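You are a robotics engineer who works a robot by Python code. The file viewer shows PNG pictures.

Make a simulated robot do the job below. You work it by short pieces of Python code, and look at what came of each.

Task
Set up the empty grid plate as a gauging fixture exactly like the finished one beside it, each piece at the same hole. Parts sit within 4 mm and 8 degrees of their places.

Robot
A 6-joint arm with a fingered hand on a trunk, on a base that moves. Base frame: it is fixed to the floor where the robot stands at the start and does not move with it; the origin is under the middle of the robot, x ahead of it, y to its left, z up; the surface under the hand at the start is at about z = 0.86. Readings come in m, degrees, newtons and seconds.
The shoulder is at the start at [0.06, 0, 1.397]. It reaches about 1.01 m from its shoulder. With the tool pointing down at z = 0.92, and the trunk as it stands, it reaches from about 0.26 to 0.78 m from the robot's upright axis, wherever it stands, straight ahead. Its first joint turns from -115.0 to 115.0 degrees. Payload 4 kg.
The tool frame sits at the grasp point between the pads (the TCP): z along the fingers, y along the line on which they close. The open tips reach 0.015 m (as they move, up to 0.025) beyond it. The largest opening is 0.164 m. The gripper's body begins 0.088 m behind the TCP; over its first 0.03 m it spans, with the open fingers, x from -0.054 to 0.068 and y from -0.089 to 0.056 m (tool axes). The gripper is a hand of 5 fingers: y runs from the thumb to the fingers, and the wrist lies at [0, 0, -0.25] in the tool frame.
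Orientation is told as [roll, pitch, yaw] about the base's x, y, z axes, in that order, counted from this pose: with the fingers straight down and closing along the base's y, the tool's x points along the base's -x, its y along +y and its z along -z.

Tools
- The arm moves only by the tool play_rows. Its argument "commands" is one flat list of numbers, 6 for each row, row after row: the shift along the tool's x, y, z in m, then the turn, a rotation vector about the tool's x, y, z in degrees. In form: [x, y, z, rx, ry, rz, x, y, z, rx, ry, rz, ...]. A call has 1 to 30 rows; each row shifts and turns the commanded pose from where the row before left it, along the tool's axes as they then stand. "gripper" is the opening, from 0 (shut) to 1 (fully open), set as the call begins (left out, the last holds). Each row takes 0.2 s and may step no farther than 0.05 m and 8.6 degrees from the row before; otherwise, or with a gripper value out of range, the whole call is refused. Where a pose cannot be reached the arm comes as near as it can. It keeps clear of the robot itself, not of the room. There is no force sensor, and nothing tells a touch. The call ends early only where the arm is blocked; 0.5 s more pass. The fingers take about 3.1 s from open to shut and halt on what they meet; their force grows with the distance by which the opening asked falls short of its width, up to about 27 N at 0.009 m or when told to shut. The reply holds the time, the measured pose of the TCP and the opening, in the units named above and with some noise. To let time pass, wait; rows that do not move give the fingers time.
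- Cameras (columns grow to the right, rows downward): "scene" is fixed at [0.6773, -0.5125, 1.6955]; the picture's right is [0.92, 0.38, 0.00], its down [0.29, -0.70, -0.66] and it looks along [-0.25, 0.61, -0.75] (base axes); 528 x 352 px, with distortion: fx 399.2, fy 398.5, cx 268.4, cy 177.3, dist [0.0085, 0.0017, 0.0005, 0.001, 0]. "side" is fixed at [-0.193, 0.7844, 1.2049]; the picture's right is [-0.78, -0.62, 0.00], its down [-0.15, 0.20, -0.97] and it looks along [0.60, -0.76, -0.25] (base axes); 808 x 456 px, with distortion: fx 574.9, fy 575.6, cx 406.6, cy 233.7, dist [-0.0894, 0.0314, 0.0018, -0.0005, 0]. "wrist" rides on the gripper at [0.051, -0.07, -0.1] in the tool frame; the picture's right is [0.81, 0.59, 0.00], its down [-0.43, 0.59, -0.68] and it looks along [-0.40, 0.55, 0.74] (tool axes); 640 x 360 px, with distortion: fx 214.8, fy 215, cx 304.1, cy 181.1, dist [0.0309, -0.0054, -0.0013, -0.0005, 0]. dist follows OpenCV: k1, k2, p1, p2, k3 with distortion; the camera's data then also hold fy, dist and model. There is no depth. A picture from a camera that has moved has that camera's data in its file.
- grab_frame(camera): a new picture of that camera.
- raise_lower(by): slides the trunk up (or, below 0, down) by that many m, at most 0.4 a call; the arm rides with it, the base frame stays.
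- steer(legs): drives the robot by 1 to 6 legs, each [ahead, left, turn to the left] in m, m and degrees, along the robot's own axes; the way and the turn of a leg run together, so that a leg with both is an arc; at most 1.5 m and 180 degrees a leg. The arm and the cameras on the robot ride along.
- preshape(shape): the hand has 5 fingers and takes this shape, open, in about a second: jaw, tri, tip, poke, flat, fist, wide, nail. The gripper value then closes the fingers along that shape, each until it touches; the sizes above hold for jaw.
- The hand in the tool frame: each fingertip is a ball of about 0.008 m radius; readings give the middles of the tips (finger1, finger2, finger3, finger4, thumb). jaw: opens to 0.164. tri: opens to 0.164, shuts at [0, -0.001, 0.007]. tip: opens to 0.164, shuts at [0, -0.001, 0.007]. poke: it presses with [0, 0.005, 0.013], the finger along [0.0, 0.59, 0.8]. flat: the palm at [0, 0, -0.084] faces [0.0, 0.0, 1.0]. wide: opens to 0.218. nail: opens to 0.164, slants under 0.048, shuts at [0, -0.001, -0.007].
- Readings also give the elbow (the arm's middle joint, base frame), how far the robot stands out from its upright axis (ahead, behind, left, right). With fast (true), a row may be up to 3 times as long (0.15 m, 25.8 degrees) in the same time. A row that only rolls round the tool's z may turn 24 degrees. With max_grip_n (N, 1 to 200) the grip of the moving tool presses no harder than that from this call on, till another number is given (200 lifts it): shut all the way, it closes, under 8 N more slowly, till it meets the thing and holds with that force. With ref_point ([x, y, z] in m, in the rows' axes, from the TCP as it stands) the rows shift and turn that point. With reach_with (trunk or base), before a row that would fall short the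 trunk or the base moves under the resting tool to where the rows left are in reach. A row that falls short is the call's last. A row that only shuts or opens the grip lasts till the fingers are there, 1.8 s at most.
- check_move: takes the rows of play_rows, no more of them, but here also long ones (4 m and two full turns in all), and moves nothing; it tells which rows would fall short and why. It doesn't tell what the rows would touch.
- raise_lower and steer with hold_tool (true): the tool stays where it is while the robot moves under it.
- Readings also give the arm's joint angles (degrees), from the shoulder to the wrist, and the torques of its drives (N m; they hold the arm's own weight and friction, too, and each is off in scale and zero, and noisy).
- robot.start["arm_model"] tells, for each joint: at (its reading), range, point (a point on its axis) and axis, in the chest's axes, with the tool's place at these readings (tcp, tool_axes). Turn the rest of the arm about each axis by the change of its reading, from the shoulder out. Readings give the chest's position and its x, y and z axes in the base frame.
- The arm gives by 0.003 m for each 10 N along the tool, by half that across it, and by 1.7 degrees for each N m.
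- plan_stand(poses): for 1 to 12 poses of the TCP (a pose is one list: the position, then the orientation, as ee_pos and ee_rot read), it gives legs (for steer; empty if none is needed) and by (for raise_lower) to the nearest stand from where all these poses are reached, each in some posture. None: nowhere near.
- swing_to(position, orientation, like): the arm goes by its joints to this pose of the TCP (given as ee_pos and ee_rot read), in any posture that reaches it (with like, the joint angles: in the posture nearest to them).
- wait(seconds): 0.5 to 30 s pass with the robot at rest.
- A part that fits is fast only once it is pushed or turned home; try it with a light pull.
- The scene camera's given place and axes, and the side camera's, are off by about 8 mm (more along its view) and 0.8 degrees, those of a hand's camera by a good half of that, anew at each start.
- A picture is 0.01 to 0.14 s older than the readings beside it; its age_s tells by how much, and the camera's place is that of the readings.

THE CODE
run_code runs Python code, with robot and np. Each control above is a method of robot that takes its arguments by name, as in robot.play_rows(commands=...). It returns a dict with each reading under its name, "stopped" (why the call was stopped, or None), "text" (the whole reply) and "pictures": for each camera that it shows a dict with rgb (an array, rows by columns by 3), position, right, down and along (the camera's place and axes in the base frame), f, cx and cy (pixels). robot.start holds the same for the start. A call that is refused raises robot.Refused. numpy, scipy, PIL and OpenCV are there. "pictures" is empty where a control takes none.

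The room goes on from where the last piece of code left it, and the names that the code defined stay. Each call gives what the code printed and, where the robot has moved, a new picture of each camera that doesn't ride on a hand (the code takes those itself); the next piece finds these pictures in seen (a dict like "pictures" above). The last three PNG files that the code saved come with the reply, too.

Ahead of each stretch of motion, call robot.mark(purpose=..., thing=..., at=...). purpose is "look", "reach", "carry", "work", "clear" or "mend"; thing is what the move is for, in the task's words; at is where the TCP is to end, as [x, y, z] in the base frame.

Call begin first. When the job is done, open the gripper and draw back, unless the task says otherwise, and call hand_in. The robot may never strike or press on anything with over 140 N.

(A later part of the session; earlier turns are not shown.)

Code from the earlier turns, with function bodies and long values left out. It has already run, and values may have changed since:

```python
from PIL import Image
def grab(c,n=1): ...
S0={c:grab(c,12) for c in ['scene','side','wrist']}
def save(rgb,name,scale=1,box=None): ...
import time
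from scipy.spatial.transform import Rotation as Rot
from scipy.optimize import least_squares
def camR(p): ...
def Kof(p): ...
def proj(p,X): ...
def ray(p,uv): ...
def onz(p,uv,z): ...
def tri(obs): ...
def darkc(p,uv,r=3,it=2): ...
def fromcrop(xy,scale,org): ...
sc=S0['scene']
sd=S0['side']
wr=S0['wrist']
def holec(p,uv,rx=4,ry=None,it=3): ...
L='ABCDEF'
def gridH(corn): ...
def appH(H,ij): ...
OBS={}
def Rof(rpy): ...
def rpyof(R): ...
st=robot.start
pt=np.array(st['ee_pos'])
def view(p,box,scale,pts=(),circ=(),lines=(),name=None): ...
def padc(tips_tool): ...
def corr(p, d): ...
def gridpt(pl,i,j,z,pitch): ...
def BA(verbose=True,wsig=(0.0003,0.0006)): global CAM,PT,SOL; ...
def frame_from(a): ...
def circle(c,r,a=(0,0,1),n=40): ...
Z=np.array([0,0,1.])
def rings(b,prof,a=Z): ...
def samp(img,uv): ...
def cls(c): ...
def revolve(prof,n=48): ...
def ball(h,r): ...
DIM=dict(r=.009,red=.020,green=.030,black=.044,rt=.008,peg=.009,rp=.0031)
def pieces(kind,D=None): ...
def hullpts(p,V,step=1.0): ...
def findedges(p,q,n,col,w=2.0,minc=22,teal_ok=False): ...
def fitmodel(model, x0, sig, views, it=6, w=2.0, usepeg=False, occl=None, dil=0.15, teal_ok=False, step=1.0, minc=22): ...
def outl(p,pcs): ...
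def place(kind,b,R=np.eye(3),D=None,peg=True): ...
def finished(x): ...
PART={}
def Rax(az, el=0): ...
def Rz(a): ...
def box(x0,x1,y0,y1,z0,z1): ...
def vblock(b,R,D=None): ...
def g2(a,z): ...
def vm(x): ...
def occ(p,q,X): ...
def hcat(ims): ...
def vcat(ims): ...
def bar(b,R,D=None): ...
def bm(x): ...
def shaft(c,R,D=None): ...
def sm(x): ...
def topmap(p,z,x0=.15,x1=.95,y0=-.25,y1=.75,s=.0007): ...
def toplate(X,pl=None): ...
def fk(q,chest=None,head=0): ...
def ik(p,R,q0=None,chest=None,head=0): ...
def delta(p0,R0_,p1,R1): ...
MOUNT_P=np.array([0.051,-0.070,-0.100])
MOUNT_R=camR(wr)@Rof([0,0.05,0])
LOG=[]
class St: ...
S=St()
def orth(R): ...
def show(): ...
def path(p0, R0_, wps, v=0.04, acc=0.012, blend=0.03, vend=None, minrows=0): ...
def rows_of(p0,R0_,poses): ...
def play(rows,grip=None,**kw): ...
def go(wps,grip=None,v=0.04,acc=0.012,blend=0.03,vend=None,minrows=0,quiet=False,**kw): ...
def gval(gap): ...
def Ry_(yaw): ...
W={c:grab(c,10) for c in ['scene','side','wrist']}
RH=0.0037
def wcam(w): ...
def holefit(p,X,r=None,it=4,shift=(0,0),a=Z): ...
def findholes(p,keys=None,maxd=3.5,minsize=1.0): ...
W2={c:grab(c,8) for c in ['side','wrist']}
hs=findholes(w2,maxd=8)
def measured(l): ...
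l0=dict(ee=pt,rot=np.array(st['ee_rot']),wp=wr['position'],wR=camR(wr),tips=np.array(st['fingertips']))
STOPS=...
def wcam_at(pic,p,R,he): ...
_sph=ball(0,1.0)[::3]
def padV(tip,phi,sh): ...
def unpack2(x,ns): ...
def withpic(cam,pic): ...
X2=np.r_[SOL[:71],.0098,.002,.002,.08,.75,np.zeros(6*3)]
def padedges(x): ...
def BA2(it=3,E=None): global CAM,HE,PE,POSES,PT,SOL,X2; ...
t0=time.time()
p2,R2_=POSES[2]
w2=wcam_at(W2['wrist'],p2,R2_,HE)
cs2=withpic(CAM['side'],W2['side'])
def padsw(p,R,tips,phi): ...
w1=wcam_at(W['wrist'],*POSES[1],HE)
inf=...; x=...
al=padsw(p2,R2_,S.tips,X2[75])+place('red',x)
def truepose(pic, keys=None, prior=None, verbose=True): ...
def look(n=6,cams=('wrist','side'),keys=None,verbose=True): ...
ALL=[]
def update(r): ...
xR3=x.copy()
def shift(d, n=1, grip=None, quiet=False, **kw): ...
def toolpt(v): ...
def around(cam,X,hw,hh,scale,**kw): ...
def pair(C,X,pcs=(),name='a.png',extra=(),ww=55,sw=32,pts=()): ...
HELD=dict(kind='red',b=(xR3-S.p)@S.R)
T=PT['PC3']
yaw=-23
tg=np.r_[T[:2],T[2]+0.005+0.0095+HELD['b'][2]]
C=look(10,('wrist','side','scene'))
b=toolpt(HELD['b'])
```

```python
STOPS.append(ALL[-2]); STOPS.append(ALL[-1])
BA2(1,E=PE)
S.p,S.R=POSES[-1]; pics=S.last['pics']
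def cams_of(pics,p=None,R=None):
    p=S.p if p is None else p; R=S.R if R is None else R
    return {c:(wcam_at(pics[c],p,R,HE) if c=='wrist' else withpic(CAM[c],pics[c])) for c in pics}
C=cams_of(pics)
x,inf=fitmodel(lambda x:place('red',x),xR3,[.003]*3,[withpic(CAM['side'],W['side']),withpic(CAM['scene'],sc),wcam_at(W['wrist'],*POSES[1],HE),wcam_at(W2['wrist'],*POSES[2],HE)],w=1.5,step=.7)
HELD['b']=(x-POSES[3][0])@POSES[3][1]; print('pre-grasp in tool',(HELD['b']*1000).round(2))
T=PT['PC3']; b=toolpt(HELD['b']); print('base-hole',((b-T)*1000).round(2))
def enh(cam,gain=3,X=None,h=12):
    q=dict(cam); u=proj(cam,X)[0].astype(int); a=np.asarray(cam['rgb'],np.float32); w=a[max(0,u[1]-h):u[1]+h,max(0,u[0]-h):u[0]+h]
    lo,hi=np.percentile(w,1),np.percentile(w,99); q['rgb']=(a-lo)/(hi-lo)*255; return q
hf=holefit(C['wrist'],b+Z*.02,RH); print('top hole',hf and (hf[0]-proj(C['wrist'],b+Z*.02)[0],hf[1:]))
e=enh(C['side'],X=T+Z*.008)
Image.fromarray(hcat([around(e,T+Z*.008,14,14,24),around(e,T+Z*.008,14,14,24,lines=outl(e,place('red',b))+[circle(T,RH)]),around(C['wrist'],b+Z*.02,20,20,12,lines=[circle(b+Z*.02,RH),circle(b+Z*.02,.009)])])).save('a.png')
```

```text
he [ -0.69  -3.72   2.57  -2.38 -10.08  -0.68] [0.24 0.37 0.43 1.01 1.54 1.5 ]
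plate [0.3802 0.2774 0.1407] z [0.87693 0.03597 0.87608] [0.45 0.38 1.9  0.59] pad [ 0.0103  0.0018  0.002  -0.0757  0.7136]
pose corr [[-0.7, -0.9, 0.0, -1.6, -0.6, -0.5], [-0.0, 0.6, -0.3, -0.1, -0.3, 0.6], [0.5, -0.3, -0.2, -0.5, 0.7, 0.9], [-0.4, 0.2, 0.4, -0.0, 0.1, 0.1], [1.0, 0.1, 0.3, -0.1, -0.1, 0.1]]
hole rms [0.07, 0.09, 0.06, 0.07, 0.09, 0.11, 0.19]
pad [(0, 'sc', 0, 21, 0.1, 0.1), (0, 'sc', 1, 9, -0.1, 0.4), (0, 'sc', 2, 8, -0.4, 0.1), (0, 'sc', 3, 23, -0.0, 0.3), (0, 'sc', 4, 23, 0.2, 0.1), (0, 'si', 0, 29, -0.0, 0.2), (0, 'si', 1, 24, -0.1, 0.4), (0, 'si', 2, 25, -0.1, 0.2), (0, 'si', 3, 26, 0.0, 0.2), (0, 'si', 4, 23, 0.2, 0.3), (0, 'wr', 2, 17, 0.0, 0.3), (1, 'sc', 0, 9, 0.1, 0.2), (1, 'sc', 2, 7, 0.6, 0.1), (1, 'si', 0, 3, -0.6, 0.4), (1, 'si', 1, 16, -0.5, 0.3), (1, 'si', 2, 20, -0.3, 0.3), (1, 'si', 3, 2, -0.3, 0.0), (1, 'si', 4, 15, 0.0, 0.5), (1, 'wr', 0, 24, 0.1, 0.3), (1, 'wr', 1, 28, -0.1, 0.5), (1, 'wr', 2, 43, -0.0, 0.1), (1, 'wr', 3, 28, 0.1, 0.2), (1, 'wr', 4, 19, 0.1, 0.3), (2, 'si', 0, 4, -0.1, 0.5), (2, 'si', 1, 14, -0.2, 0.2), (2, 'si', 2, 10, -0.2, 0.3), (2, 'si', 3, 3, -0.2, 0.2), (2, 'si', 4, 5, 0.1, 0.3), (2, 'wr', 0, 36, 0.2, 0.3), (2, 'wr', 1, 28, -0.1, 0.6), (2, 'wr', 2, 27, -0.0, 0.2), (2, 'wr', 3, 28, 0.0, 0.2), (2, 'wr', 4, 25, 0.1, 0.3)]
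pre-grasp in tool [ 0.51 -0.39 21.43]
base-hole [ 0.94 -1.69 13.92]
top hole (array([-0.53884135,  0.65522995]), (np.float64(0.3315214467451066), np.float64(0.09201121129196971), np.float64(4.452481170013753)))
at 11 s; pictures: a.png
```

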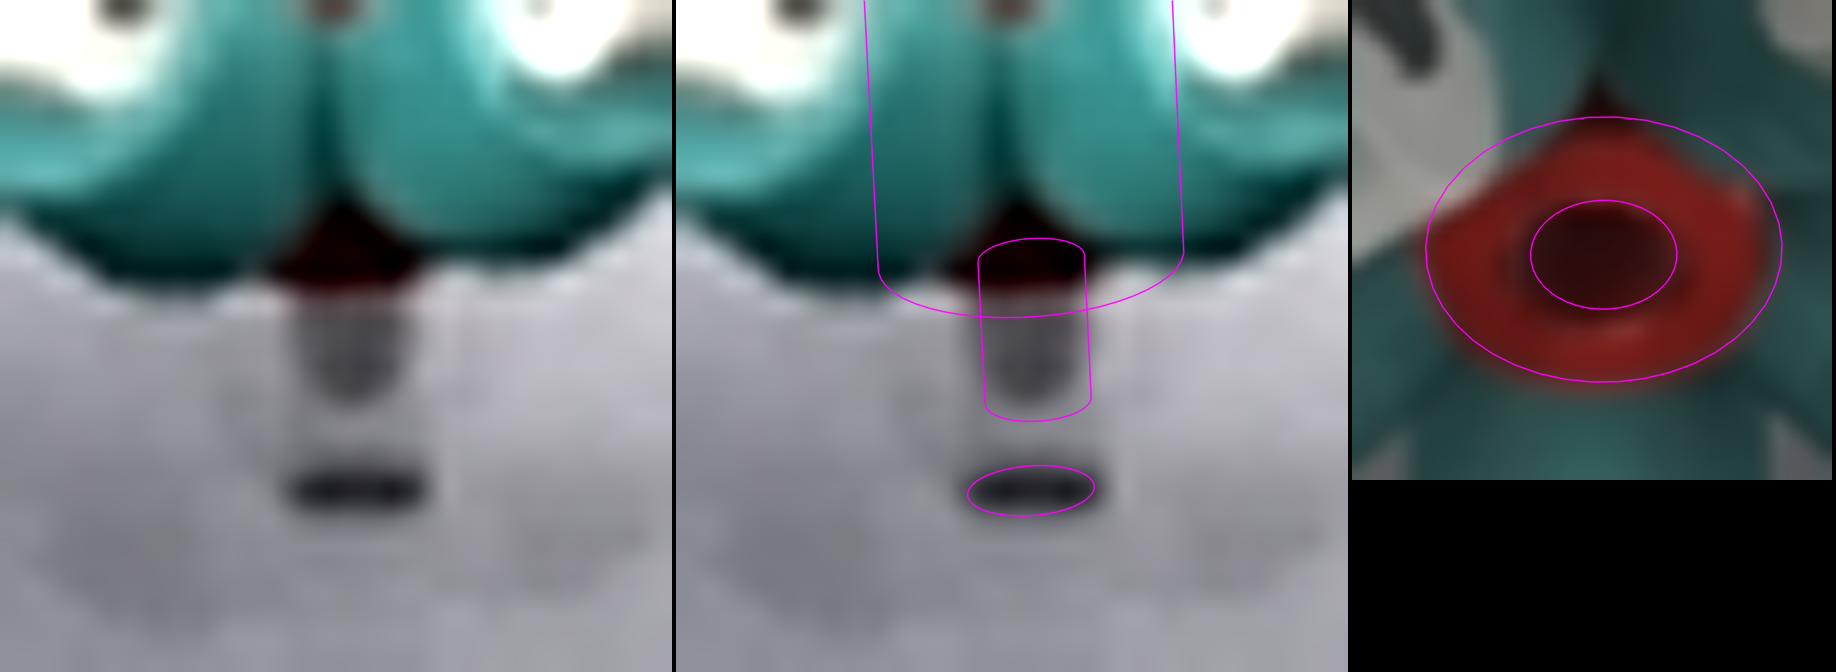

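```python
print([np.round(p*1000,2) for p,R in POSES])
HELD['b']=np.array([0.0001,-0.0002,0.0206])
def pegtip(): return toolpt(HELD['b']+[0,0,.0095])
d=T+Z*.0012-pegtip(); print('move',(d*1000).round(2))
shift(d,2)
C=look(8); print('tip-hole',((pegtip()-T)*1000).round(2))
def pegview(C,T,b,kind,name='a.png',R=np.eye(3),hw=14):
    e=enh(C['side'],X=T+Z*.006); top=b+R[:,2]*DIM.get(kind,.012)
    Image.fromarray(hcat([around(e,T+Z*.006,hw,hw,336/hw),around(e,T+Z*.006,hw,hw,336/hw,lines=outl(e,place(kind,b,R))+[circle(T,RH)]),around(C['wrist'],top,24,24,10,lines=[circle(top,RH,R[:,2]),circle(top,.009,R[:,2]),circle(T,RH)])])).save(name)
pegview(C,T,toolpt(HELD['b']),'red')
```

```text
[array([ 515.03,   62.53, 1179.62]), array([474.61, 127.58, 926.55]), array([474.24, 127.09, 888.83]), array([474.78, 128.97, 892.22]), array([397.05, 296.09, 912.28])]
move [-1.39  1.64 -4.05]
t 11.3 stopped None | p [0.3951 0.2982 0.9086] rpy [  0.22   0.11 -23.14] | ee [0.3954, 0.2991, 0.9083] [0.2, 0.1, -23.1] | cmd-p [-0.   2.4  0.1] gap 0.0136
   tips r [13.6 13.7 12.7 13.4 13.5] z [6.4 5.7 5.5 6.2 6.1] q [-41.4, 58.7, 0.0, 109.2, 1.1, 11.8, -26.6] tq [0.07, -27.11, 0.07, -4.19, -0.33, 0.08, 0.03] chest [0.001, 0.0032, 1.3974]
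holes 14 / 14 corr [ 0.3 -0.5  0.7 -1.3 -0.4  1.3] sd [0.04 0.03 0.05] -> p [0.3954 0.2977 0.9093] [  0.16   0.06 -23.07] cmd-p [-0.4  2.9 -0.7]
tip-hole [-0.21 -0.07  2.31]
at 11 s; pictures: scene, side, a.png
```

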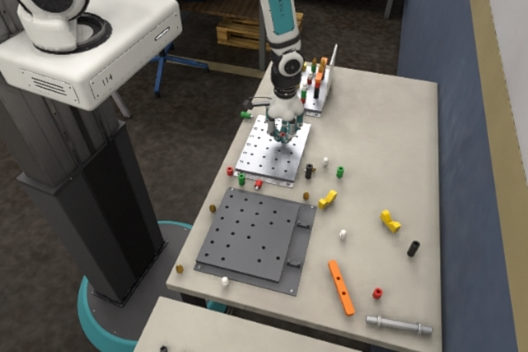

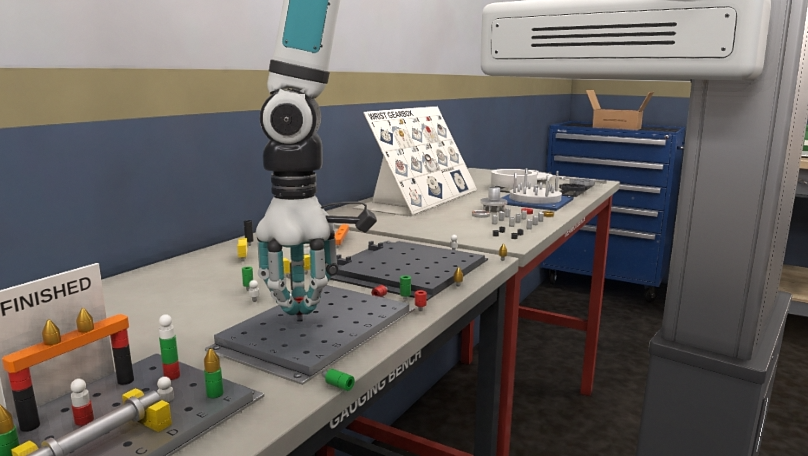

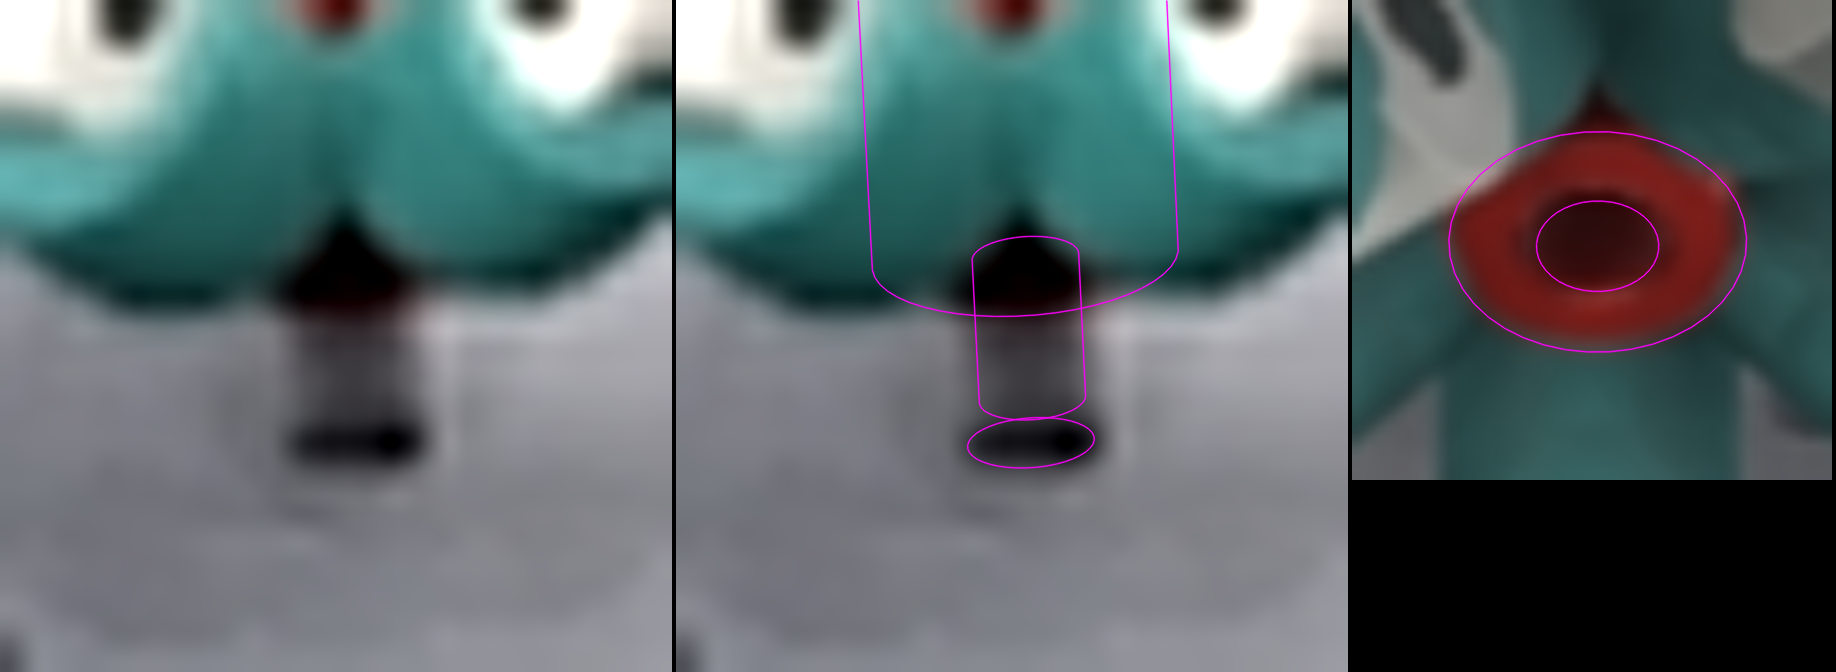

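```python
robot.mark(purpose='work',thing='press the red standoff into hole C3',at=[float(a) for a in S.p-[0,0,.012]])
shift([0.0001,0,-0.008],3)
C=look(8); print('base-hole',((toolpt(HELD['b'])-T)*1000).round(2))
def tophole(C,kind='red'):
    top=toolpt(HELD['b'])+Z*DIM[kind]; hf=holefit(C['wrist'],top,.004)
    return hf and (np.round(hf[0]-proj(C['wrist'],top)[0],2),np.round(hf[1:3],2))
print(tophole(C))
pegview(C,T,toolpt(HELD['b']),'red')
```

```text
t 12.3 stopped None | p [0.3934 0.2983 0.9025] rpy [  0.31   0.03 -23.12] | ee [0.3927, 0.2985, 0.9019] [0.3, 0.0, -23.1] | cmd-p [ 1.8  2.2 -1.8] gap 0.0137
   tips r [13.6 13.7 12.7 14.2 13.5] z [6.4 5.7 5.5 5.9 6.1] q [-41.6, 59.9, 0.0, 108.5, 1.0, 11.3, -26.4] tq [-0.09, -26.66, -0.08, -3.34, -0.29, 0.23, 0.05] chest [0.001, 0.003, 1.3974]
holes 10 / 10 corr [ 1.5 -0.4 -0.5 -1.  -0.8  0.9] sd [0.04 0.04 0.06] -> p [0.3949 0.298  0.902 ] [  0.28  -0.03 -23.06] cmd-p [ 0.2  2.6 -1.3]
base-hole [-0.7   0.21  4.44]
(array([-0.19, -0.57]), array([0.13, 0.17]))
at 12 s; pictures: scene, side, a.png
```

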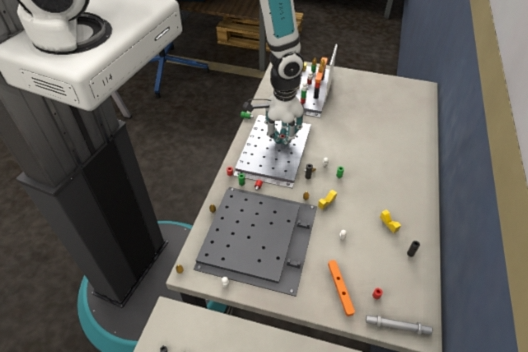

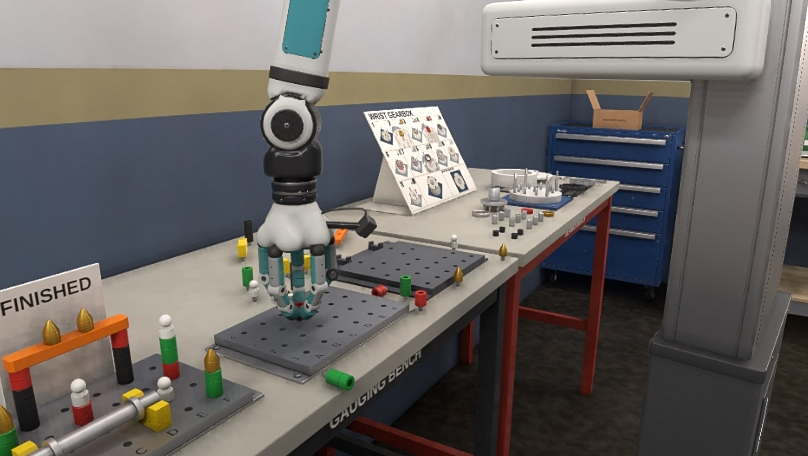

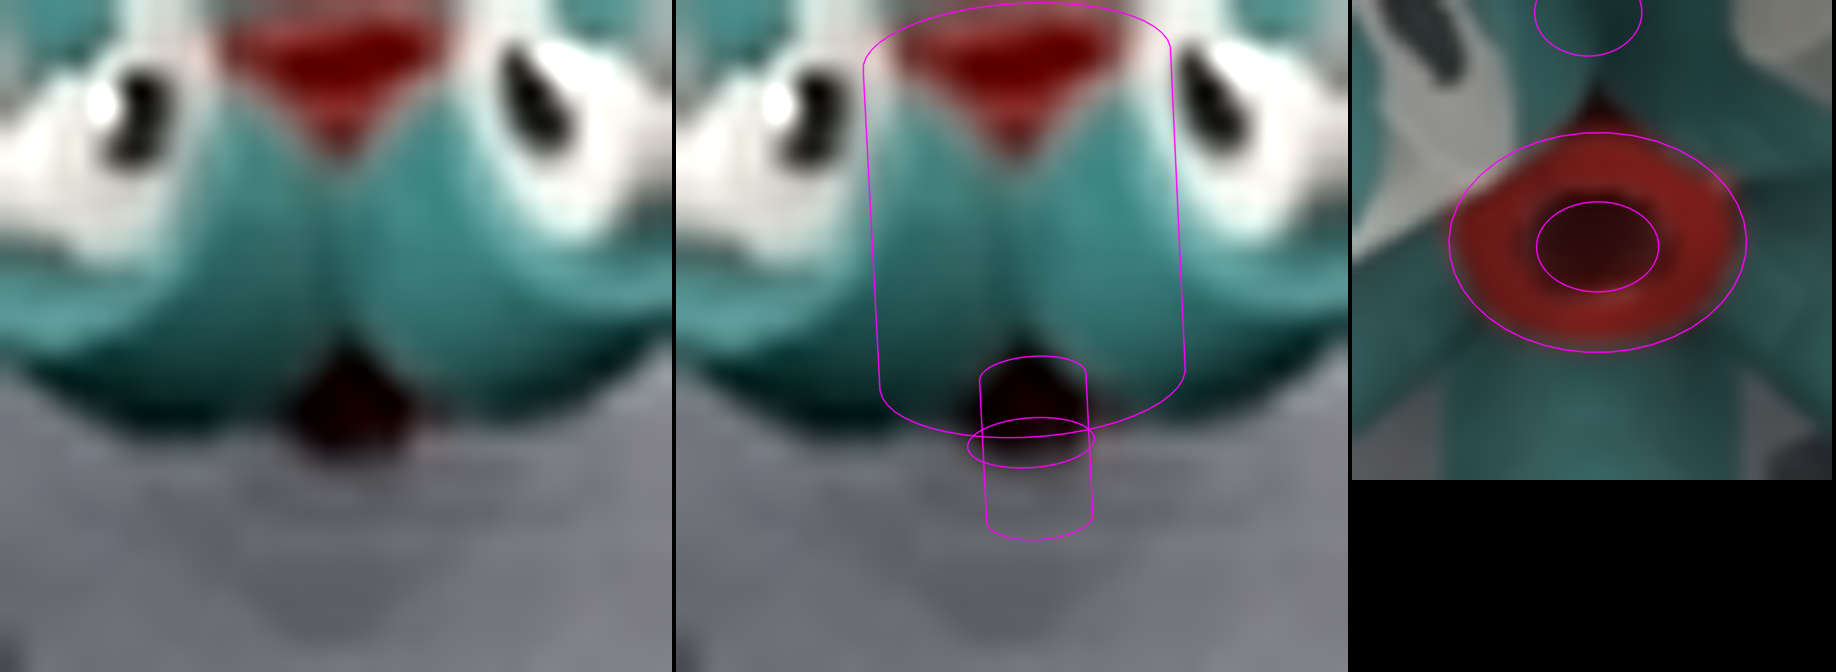

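```python
shift([0.0004,0,-0.0078],3)
C=look(8); print('base-hole',((toolpt(HELD['b'])-T)*1000).round(2)); print(tophole(C))
pegview(C,T,toolpt(HELD['b']),'red')
```

```text
t 13.2 stopped None | p [0.3949 0.2981 0.8966] rpy [  0.32  -0.   -23.07] | ee [0.3953, 0.2989, 0.896] [0.3, 0.0, -23.1] | cmd-p [ 0.5  2.5 -3.7] gap 0.0143
   tips r [13.6 13.7 12.7 14.2 13.5] z [6.4 5.7 5.5 5.9 6.1] q [-41.6, 60.8, 0.0, 107.8, 1.0, 11.0, -26.4] tq [-1.46, -23.2, 0.21, -2.55, -0.34, 0.35, 0.06] chest [0.0014, 0.003, 1.3965]
holes 12 / 12 corr [ 0.2  0.3  0.1 -1.   0.5 -0.3] sd [0.03 0.03 0.04] -> p [0.3951 0.2984 0.8966] [  0.26  -0.   -23.09] cmd-p [ 0.4  2.2 -3.7]
base-hole [-0.52  0.59 -0.91]
(array([-0.36,  0.31]), array([0.04, 0.1 ]))
at 13 s; pictures: scene, side, a.png
```

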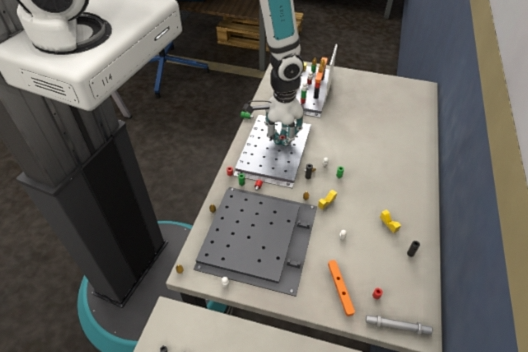

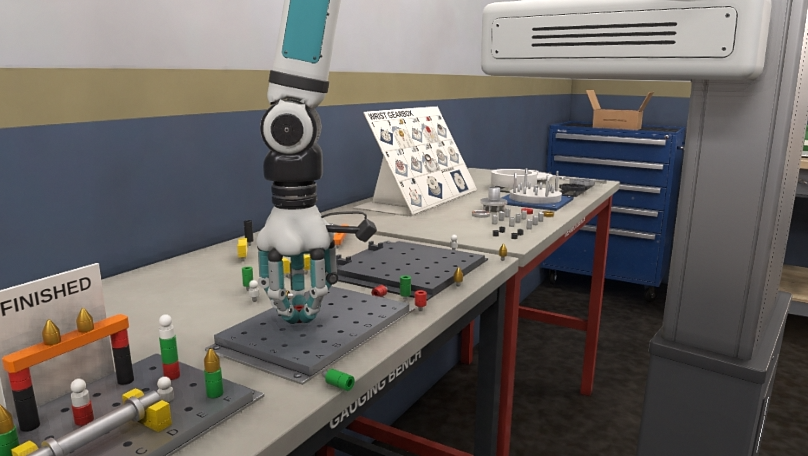

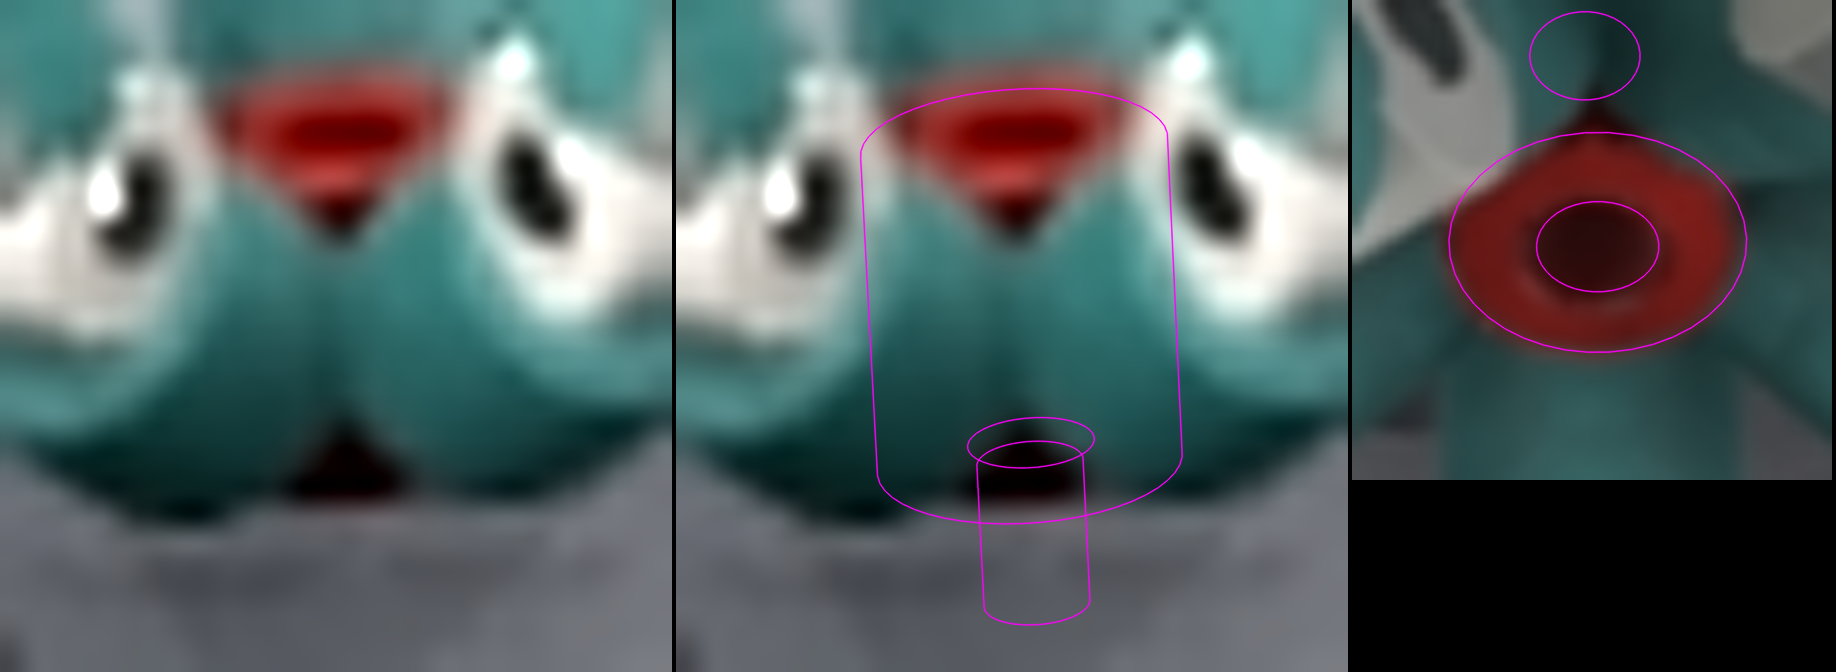

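```python
shift([0,0,0.0055],2)
C=look(8); print('base-hole',((toolpt(HELD['b'])-T)*1000).round(2)); print(tophole(C))
pegview(C,T,T,'red')
```

```text
t 14.0 stopped None | p [0.3943 0.2976 0.8985] rpy [  0.28   0.06 -23.12] | ee [0.3938, 0.2981, 0.898] [0.3, 0.0, -23.1] | cmd-p [ 1.2  3.  -0.1] gap 0.0143
   tips r [13.6 13.7 12.7 14.2 13.5] z [6.4 5.7 5.5 5.9 6.1] q [-41.5, 60.3, 0.0, 108.3, 1.1, 11.0, -26.5] tq [-0.43, -26.24, 0.12, -3.99, -0.38, 0.53, 0.11] chest [0.0019, 0.0035, 1.3962]
holes 13 / 13 corr [ 0.6 -0.   0.5 -1.2 -0.2  0.7] sd [0.03 0.03 0.04] -> p [0.3949 0.2976 0.899 ] [ 2.300e-01  2.000e-02 -2.308e+01] cmd-p [ 0.6  3.  -0.7]
base-hole [-0.7  -0.18  1.51]
(array([-0.27, -0.43]), array([0.08, 0.11]))
at 14 s; pictures: scene, side, a.png
```

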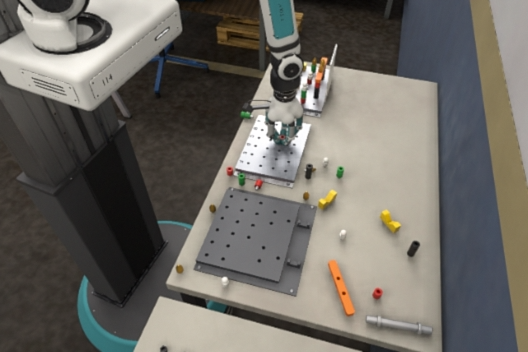

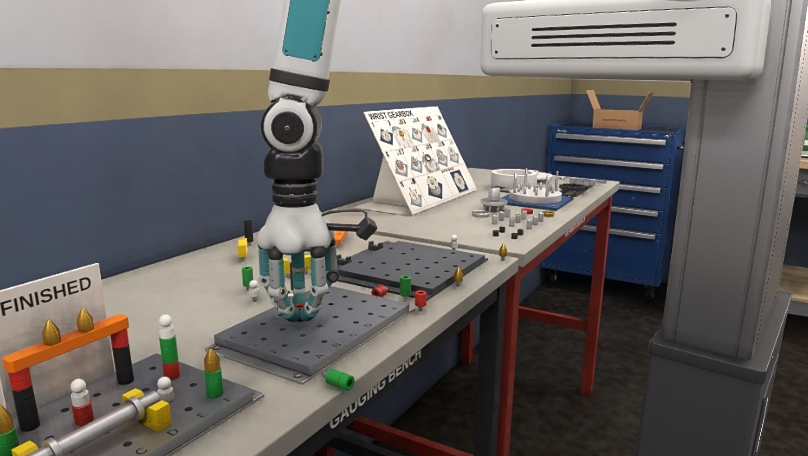

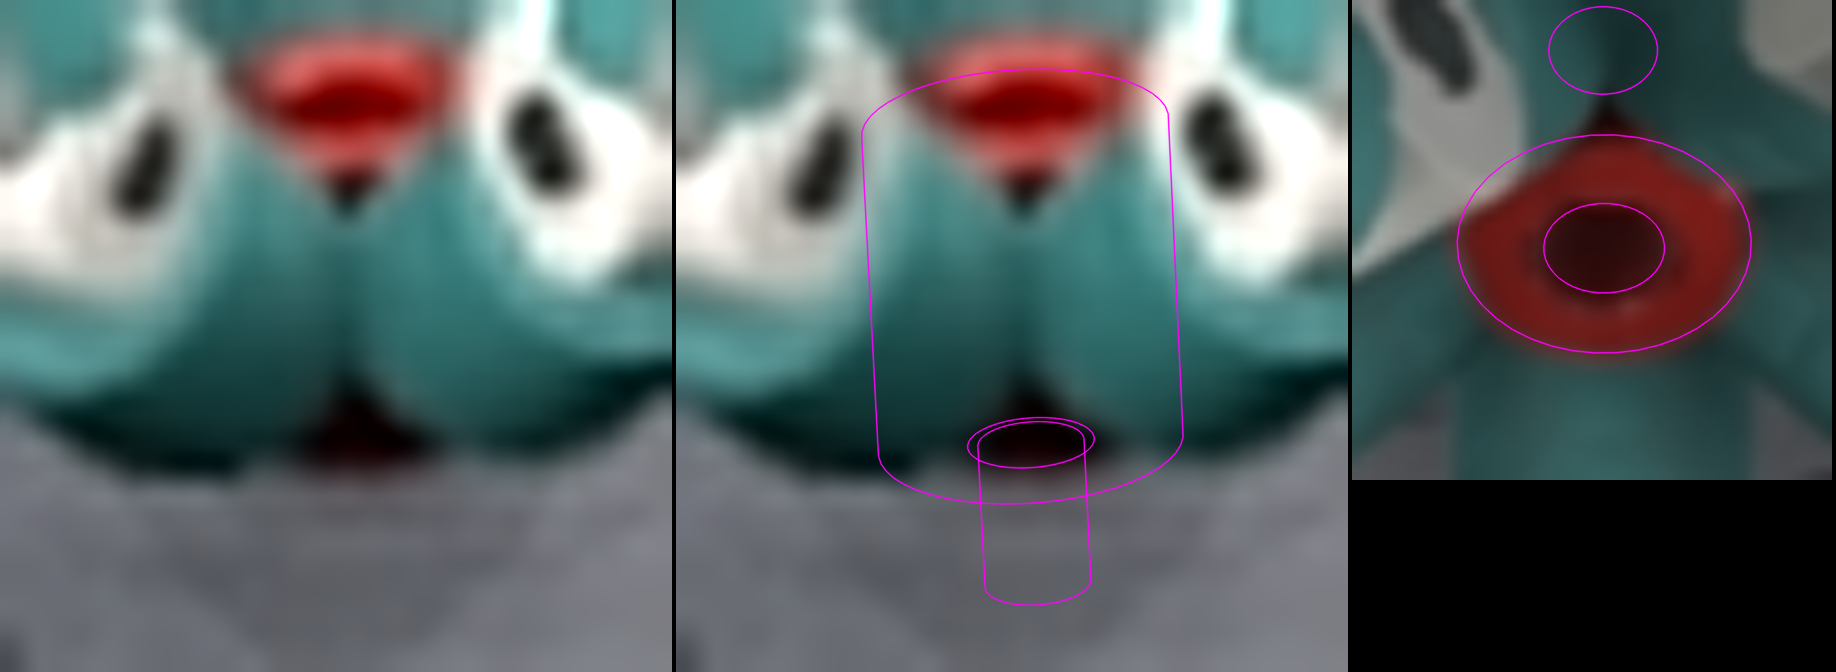

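```python
shift([0.0003,0,-0.0105],3,grip=0.0,max_grip_n=27)
C=look(6); print('base-hole',((toolpt(HELD['b'])-T)*1000).round(2)); print(tophole(C))
pegview(C,T,T,'red','a.png')
shift([0,0,0.0110],2)
C=look(6); print('base-hole',((toolpt(HELD['b'])-T)*1000).round(2)); print(tophole(C))
pegview(C,T,T,'red','b.png')
```

```text
t 15.0 stopped None | p [0.3949 0.2979 0.8953] rpy [  0.45  -0.05 -23.12] | ee [0.395, 0.2984, 0.8946] [0.4, 0.0, -23.1] | cmd-p [ 0.9  2.7 -7.4] gap 0.0154
   tips r [12.9 12.4 12.6 13.3 13.2] z [5.1 5.7 4.9 5.6 5.2] q [-41.5, 61.1, 0.0, 107.5, 0.9, 10.9, -26.4] tq [-1.55, -16.48, 0.19, -2.61, -0.28, -0.29, 0.12] chest [-0.0013, 0.0013, 1.3981]
holes 10 / 10 corr [ 0.2 -0.2 -0.1 -1.3 -0.3  0.7] sd [0.03 0.03 0.04] -> p [0.395  0.2977 0.8953] [  0.39  -0.1  -23.08] cmd-p [ 0.7  2.9 -7.4]
base-hole [-0.53 -0.02 -2.28]
(array([-0.33,  1.98]), array([0.02, 0.12]))
t 15.8 stopped None | p [0.3943 0.298  0.8985] rpy [  0.31  -0.06 -23.  ] | ee [0.3953, 0.2984, 0.898] [0.3, -0.1, -22.9] | cmd-p [1.5 2.6 0.4] gap 0.0159
   tips r [12.9 12.7 12.6 13.3 13.2] z [5.1 4.9 4.9 5.6 5.2] q [-41.5, 60.2, 0.0, 108.4, 1.0, 11.0, -26.4] tq [-0.05, -26.92, 0.13, -2.66, -0.26, 0.56, -0.01] chest [0.0015, 0.0027, 1.3964]
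holes 13 / 13 corr [ 0.5 -0.2  0.6 -1.1  1.3 -1.2] sd [0.03 0.03 0.04] -> p [0.3949 0.2978 0.8991] [ 2.300e-01 -2.000e-02 -2.307e+01] cmd-p [ 1.   2.9 -0.3]
base-hole [-0.76 -0.04  1.6 ]
(array([-0.05,  0.9 ]), array([0.1 , 0.12]))
at 16 s; pictures: scene, side, a.png, b.png
```

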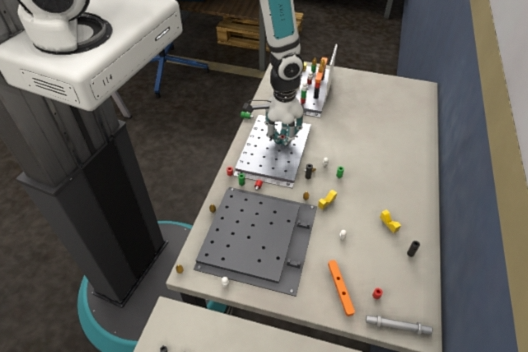

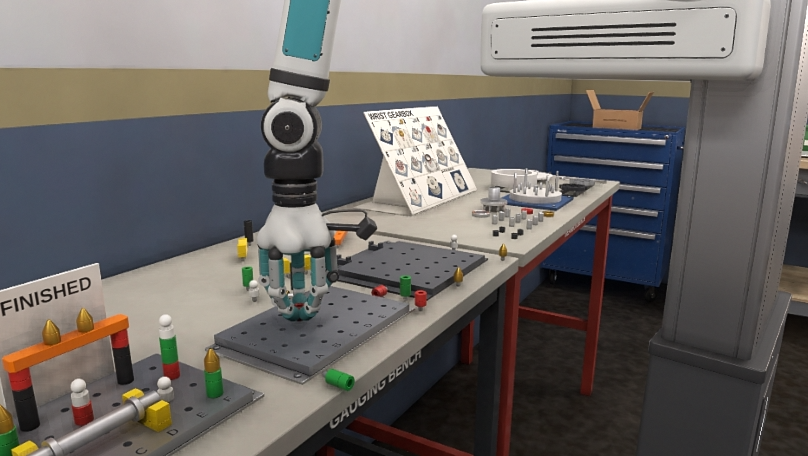

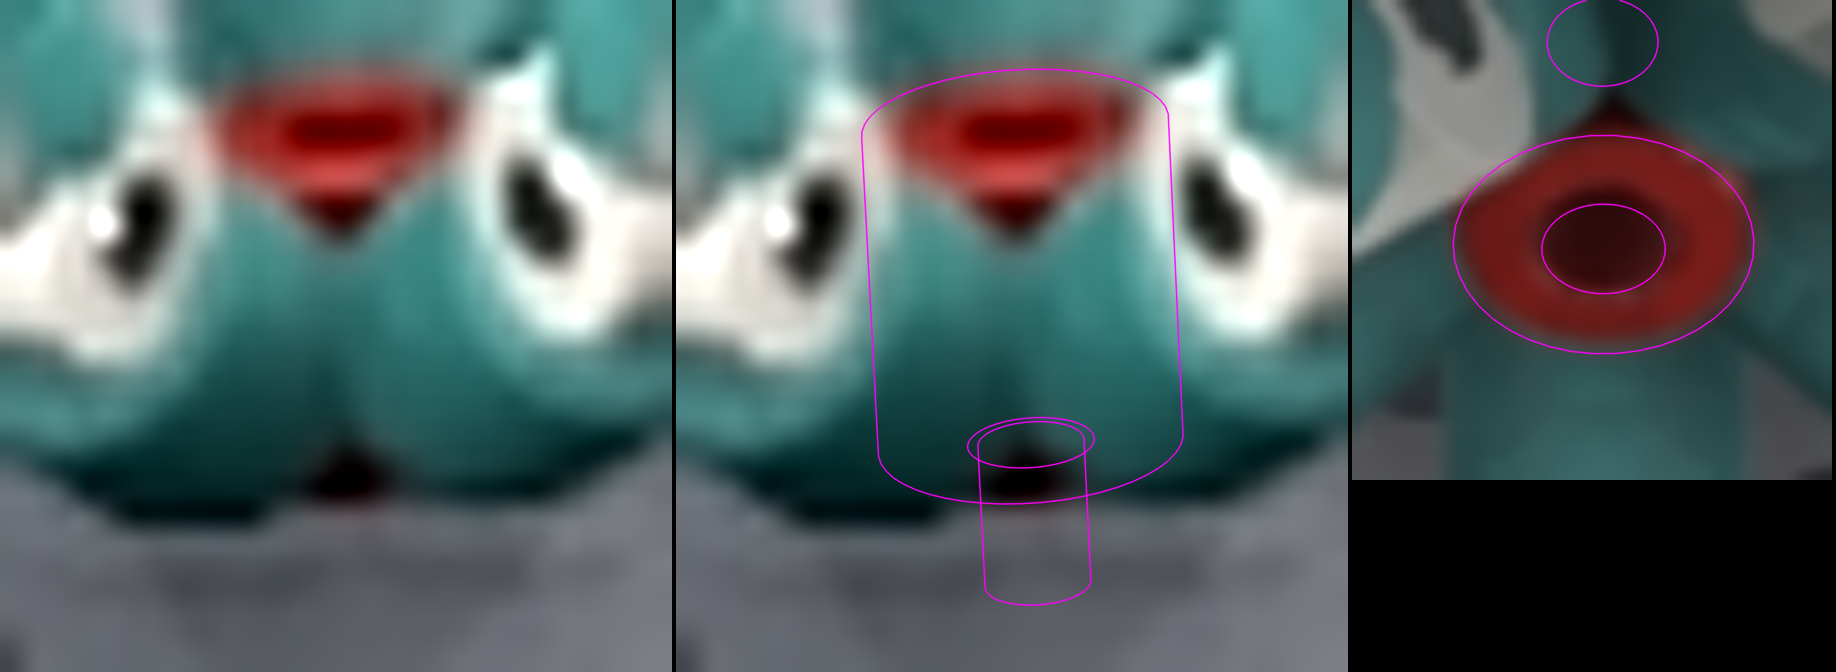

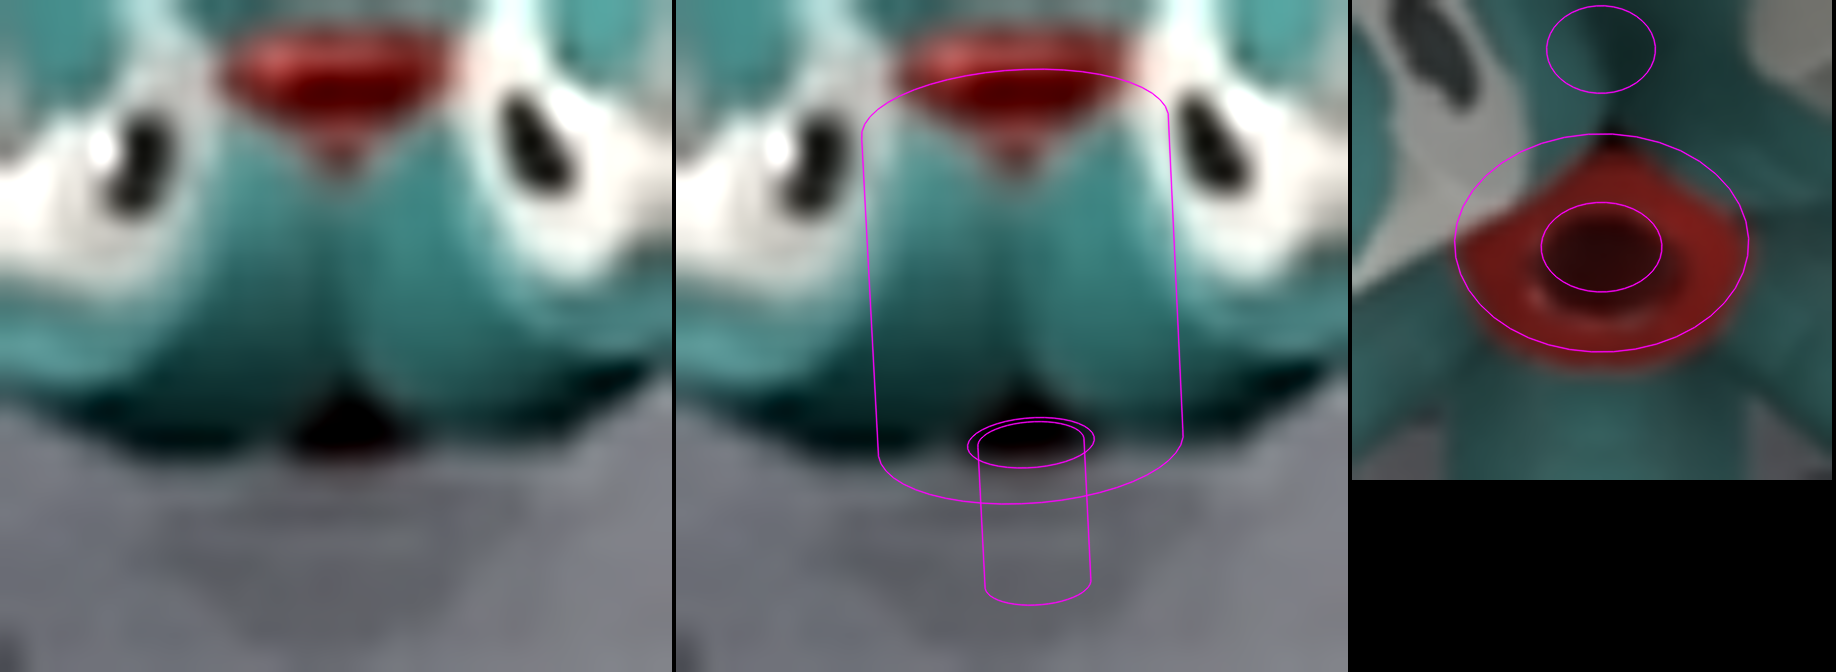

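```python
ZP=SOL[24]; YP=np.degrees(SOL[20]); ZB=0.8707
base_views=[withpic(CAM['scene'],sc),withpic(CAM['side'],sd),wcam_at(wr,*POSES[0],HE)]
DIM.update(peg=.0095,rp=.0034); RH=.0039
def model_of(k,b=None,az=None):
    v=PART[k]; b=v['b'] if b is None else b; az=v.get('az',0) if az is None else az
    if v['kind']=='v': return vblock(b,Rz(az))
    if v['kind']=='bar': return bar(b,Rz(az))
    if v['kind']=='shaft': return shaft(b,Rax(az))
    return place(v['kind'],b,Rax(az) if v.get('lying') else np.eye(3))
for k,v in PART.items():
    if k in('R3','SHAFT'): continue
    x0=np.r_[v['b']+[0,-.0014,.0015],v.get('az',0)]
    if not v.get('lying'): x0[2]=ZB
    x,inf=fitmodel(lambda x:model_of(k,x[:3],x[3]),x0,[.002,.002,.0004,.05],base_views,w=1.5,step=.7,it=4)
    v['b']=x[:3]; v['az']=x[3]; print(k,x[:3].round(4),round(np.degrees(x[3]),1),inf['n'])
shift([0.0003,0,-0.0036],1)
PART['R3']['b']=PT['PC3'].copy(); PART['R3']['done']=True
def leave(wps,grip,**kw):
    # open, then move off in the same call
    poses=path(S.p,S.R,wps,**kw); rows=[0.]*12+rows_of(S.p,S.R,poses)
    for i in range(0,len(rows),180):
        r=play(rows[i:i+180],grip)
        if r['stopped']: break
    show(); return r
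def vpose(k,flip=False,h=.0125):
    v=PART[k]; az=v['az']+(np.pi if flip else 0); d=np.array([np.cos(az),np.sin(az),0]); return v['b']-.008*d+Z*(h+.007),np.degrees(az)-90
pv,yv=vpose('V2'); print(pv,yv)
robot.mark(purpose='clear',thing='red standoff at C3',at=[float(a) for a in S.p+[0,0,.04]])
r=play([0.]*6,grip=gval(.028))
robot.mark(purpose='reach',thing='yellow V-block for A1-A2',at=[float(a) for a in pv])
go([(S.p+[0,0,.085],S.R),(pv+[-.01,0,.085],Ry_(yv)),(pv+[0,0,.035],Ry_(yv))],grip=gval(.052),v=.04,acc=.01,vend=.005)
C=look(8,('wrist','side','scene'))
pair(C,PART['V2']['b']+Z*.015,model_of('V2'))
save(C['wrist']['rgb'],'b.png',2)
Image.fromarray(hcat([around(C['side'],PT['PC3'],20,20,15,lines=outl(C['side'],model_of('R3'))),view(C['scene'],(230,20,380,160),6)])).save('c.png')
```

```text
R1 [0.3089 0.1286 0.8704] 0.0 [40, 66, 0]
R4 [ 0.7604 -0.0604  0.8705] 0.0 [49, 49, 0]
G1 [0.3527 0.1117 0.8705] 0.0 [44, 81, 29]
G2 [0.5866 0.2444 0.8701] 0.0 [47, 67, 56]
K1 [0.509  0.2054 0.871 ] -0.0 [46, 92, 72]
K2 [0.8104 0.0756 0.8705] 0.0 [66, 56, 75]
C1 [0.5277 0.1348 0.8711] 0.0 [34, 51, 47]
C3 [3.240e-01 5.000e-04 8.707e-01] -0.0 [35, 53, 0]
C4 [ 0.3368 -0.179   0.8708] -0.0 [38, 40, 0]
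W1 [0.5367 0.2701 0.8715] -0.0 [21, 55, 22]
W2 [0.6501 0.0561 0.8699] 0.0 [10, 32, 40]
W3 [ 0.4447 -0.1653  0.8709] 0.0 [26, 18, 0]
R2 [0.3963 0.118  0.87  ] 96.8 [30, 49, 74]
G3 [0.2578 0.3728 0.8694] 183.6 [38, 116, 0]
C2 [0.4985 0.2332 0.8693] 23.6 [14, 55, 29]
V1 [0.5833 0.1416 0.8708] 67.7 [80, 116, 106]
V2 [0.7456 0.139  0.8716] -38.2 [92, 55, 104]
BAR [ 0.6835 -0.0742  0.871 ] 126.0 [188, 86, 79]
t 16.4 stopped None | p [0.3941 0.2978 0.8959] rpy [  0.27   0.04 -22.99] | ee [0.3935, 0.2985, 0.8949] [0.2, 0.0, -22.9] | cmd-p [ 2.   2.8 -0.6] gap 0.0159
   tips r [12.9 12.7 12.6 13.3 13.2] z [5.1 4.9 4.9 5.6 5.2] q [-41.4, 60.7, 0.0, 108.0, 1.2, 11.0, -26.7] tq [-0.04, -26.61, -0.09, -3.7, -0.3, 0.42, -0.03] chest [0.0014, 0.0027, 1.3967]
[0.73932622 0.14390806 0.89114634] -128.2001459920749
Traceback (most recent call last):
  File "code27", line 32, in <module>
    go([(S.p+[0,0,.085],S.R),(pv+[-.01,0,.085],Ry_(yv)),(pv+[0,0,.035],Ry_(yv))],grip=gval(.052),v=.04,acc=.01,vend=.005)
    ~~^^^^^^^^^^^^^^^^^^^^^^^^^^^^^^^^^^^^^^^^^^^^^^^^^^^^^^^^^^^^^^^^^^^^^^^^^^^^^^^^^^^^^^^^^^^^^^^^^^^^^^^^^^^^^^^^^^^
  File "code14", line 57, in go
    r=play(rows[i:i+180],grip,**kw)
  File "code14", line 50, in play
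    r=robot.play_rows(commands=rows,**kw)
Refused: row 5 steps farther than a row can; nothing moved
at 18 s; pictures: scene, side
```

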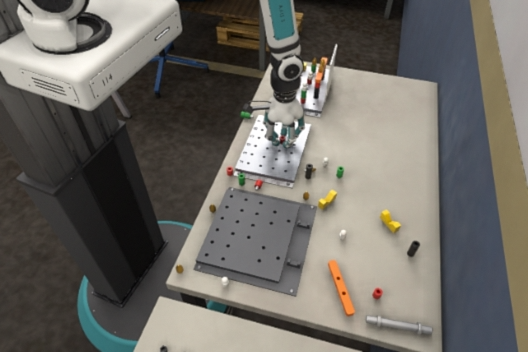

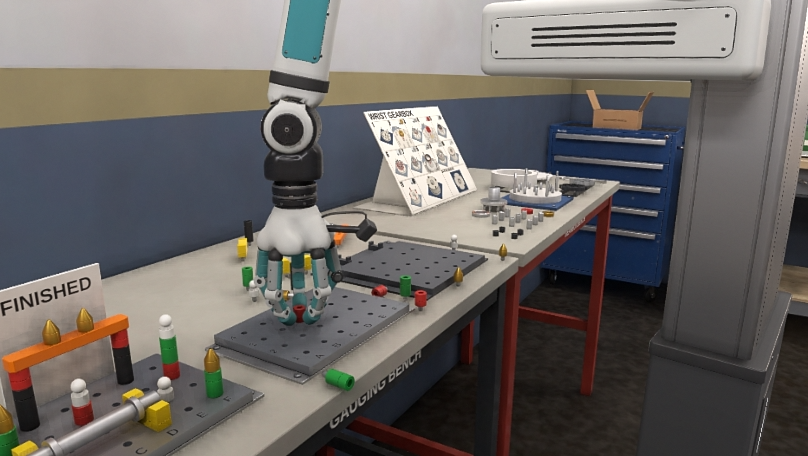

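```python
def path(p0,R0_,wps,v=0.04,acc=0.012,blend=0.03,vend=None,minrows=0):
    Ps=[np.asarray(p0,float)]+[np.asarray(w[0],float) for w in wps]; Rs=[R0_]+[w[1] for w in wps]; n=len(Ps)-1
    RV=[Rot.from_matrix(Rs[i].T@Rs[i+1]).as_rotvec() for i in range(n)]
    Ls=np.array([max(np.linalg.norm(Ps[i+1]-Ps[i]),np.degrees(np.linalg.norm(RV[i]))/8.2*v,1e-6) for i in range(n)]); cum=np.r_[0,np.cumsum(Ls)]
    def at(s):
        for i in range(1,n):
            b=min(blend,Ls[i-1]*.5,Ls[i]*.5)
            if abs(s-cum[i])<b:
                t=(s-cum[i]+b)/(2*b); a1=(1-t)**2*b/Ls[i-1]; a2=t*t*b/Ls[i]
                return Ps[i]-a1*(Ps[i]-Ps[i-1])+a2*(Ps[i+1]-Ps[i]),Rs[i]@Rot.from_rotvec(-a1*RV[i-1]+a2*RV[i]).as_matrix()
        i=min(max(np.searchsorted(cum,s)-1,0),n-1); f=(s-cum[i])/Ls[i]
        return Ps[i]+f*(Ps[i+1]-Ps[i]),Rs[i]@Rot.from_rotvec(f*RV[i]).as_matrix()
    T=cum[-1]; N=max(1,minrows)
    while True:
        k=np.arange(1,N+1); st_=np.minimum(v,np.minimum(k*acc,(N+1-k)*acc if vend is None else vend+(N-k)*acc*0.7))
        if st_.sum()>=T: break
        N+=1
    return [at(min(s,T)) for s in np.cumsum(st_)*T/st_.sum()]
# finger joint places from the hubs seen in the side pictures
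def hub(uv,stop,fi,side):
    p,R=POSES[stop]; a=np.radians([-18,54,126,198,-90][fi]); o=np.array([np.cos(a),np.sin(a),0]); t=np.array([-np.sin(a),np.cos(a),0])
    c=(CAM['side']['position']-p)@R; d=ray(CAM['side'],uv)[0]@R; s=np.sign(c@t)*0.009
    X=c+d*((s-c@t)/(d@t)); return np.round([X@o*1000,X[2]*1000],1)
for nm,xy,fi in [('knee',(289,545),2),('dist',(238,703),2),('knee',(945,544),0),('dist',(997,701),0),('base',(405,325),2),('base',(840,325),0)]: print('open',nm,hub(fromcrop(xy,8,(270,0)),0,fi,1))
for nm,xy,fi in [('knee',(147,699),3),('dist',(224,860),3),('knee',(712,690),0),('dist',(638,852),0)]: print('r21.7',nm,hub(fromcrop(xy,9,(295,150)),1,fi,1))
```

```text
open knee [ 74.6 -46.5]
open dist [ 86.3 -14.5]
open knee [ 74.4 -46.5]
open dist [ 85.9 -14.9]
open base [ 49.4 -90.9]
open base [ 51.3 -90.5]
r21.7 knee [ 52.9 -38.2]
r21.7 dist [38.5 -7.8]
r21.7 knee [ 52.5 -38.1]
r21.7 dist [37.4 -7.9]
at 18 s; pictures: none, as the robot has not moved
```

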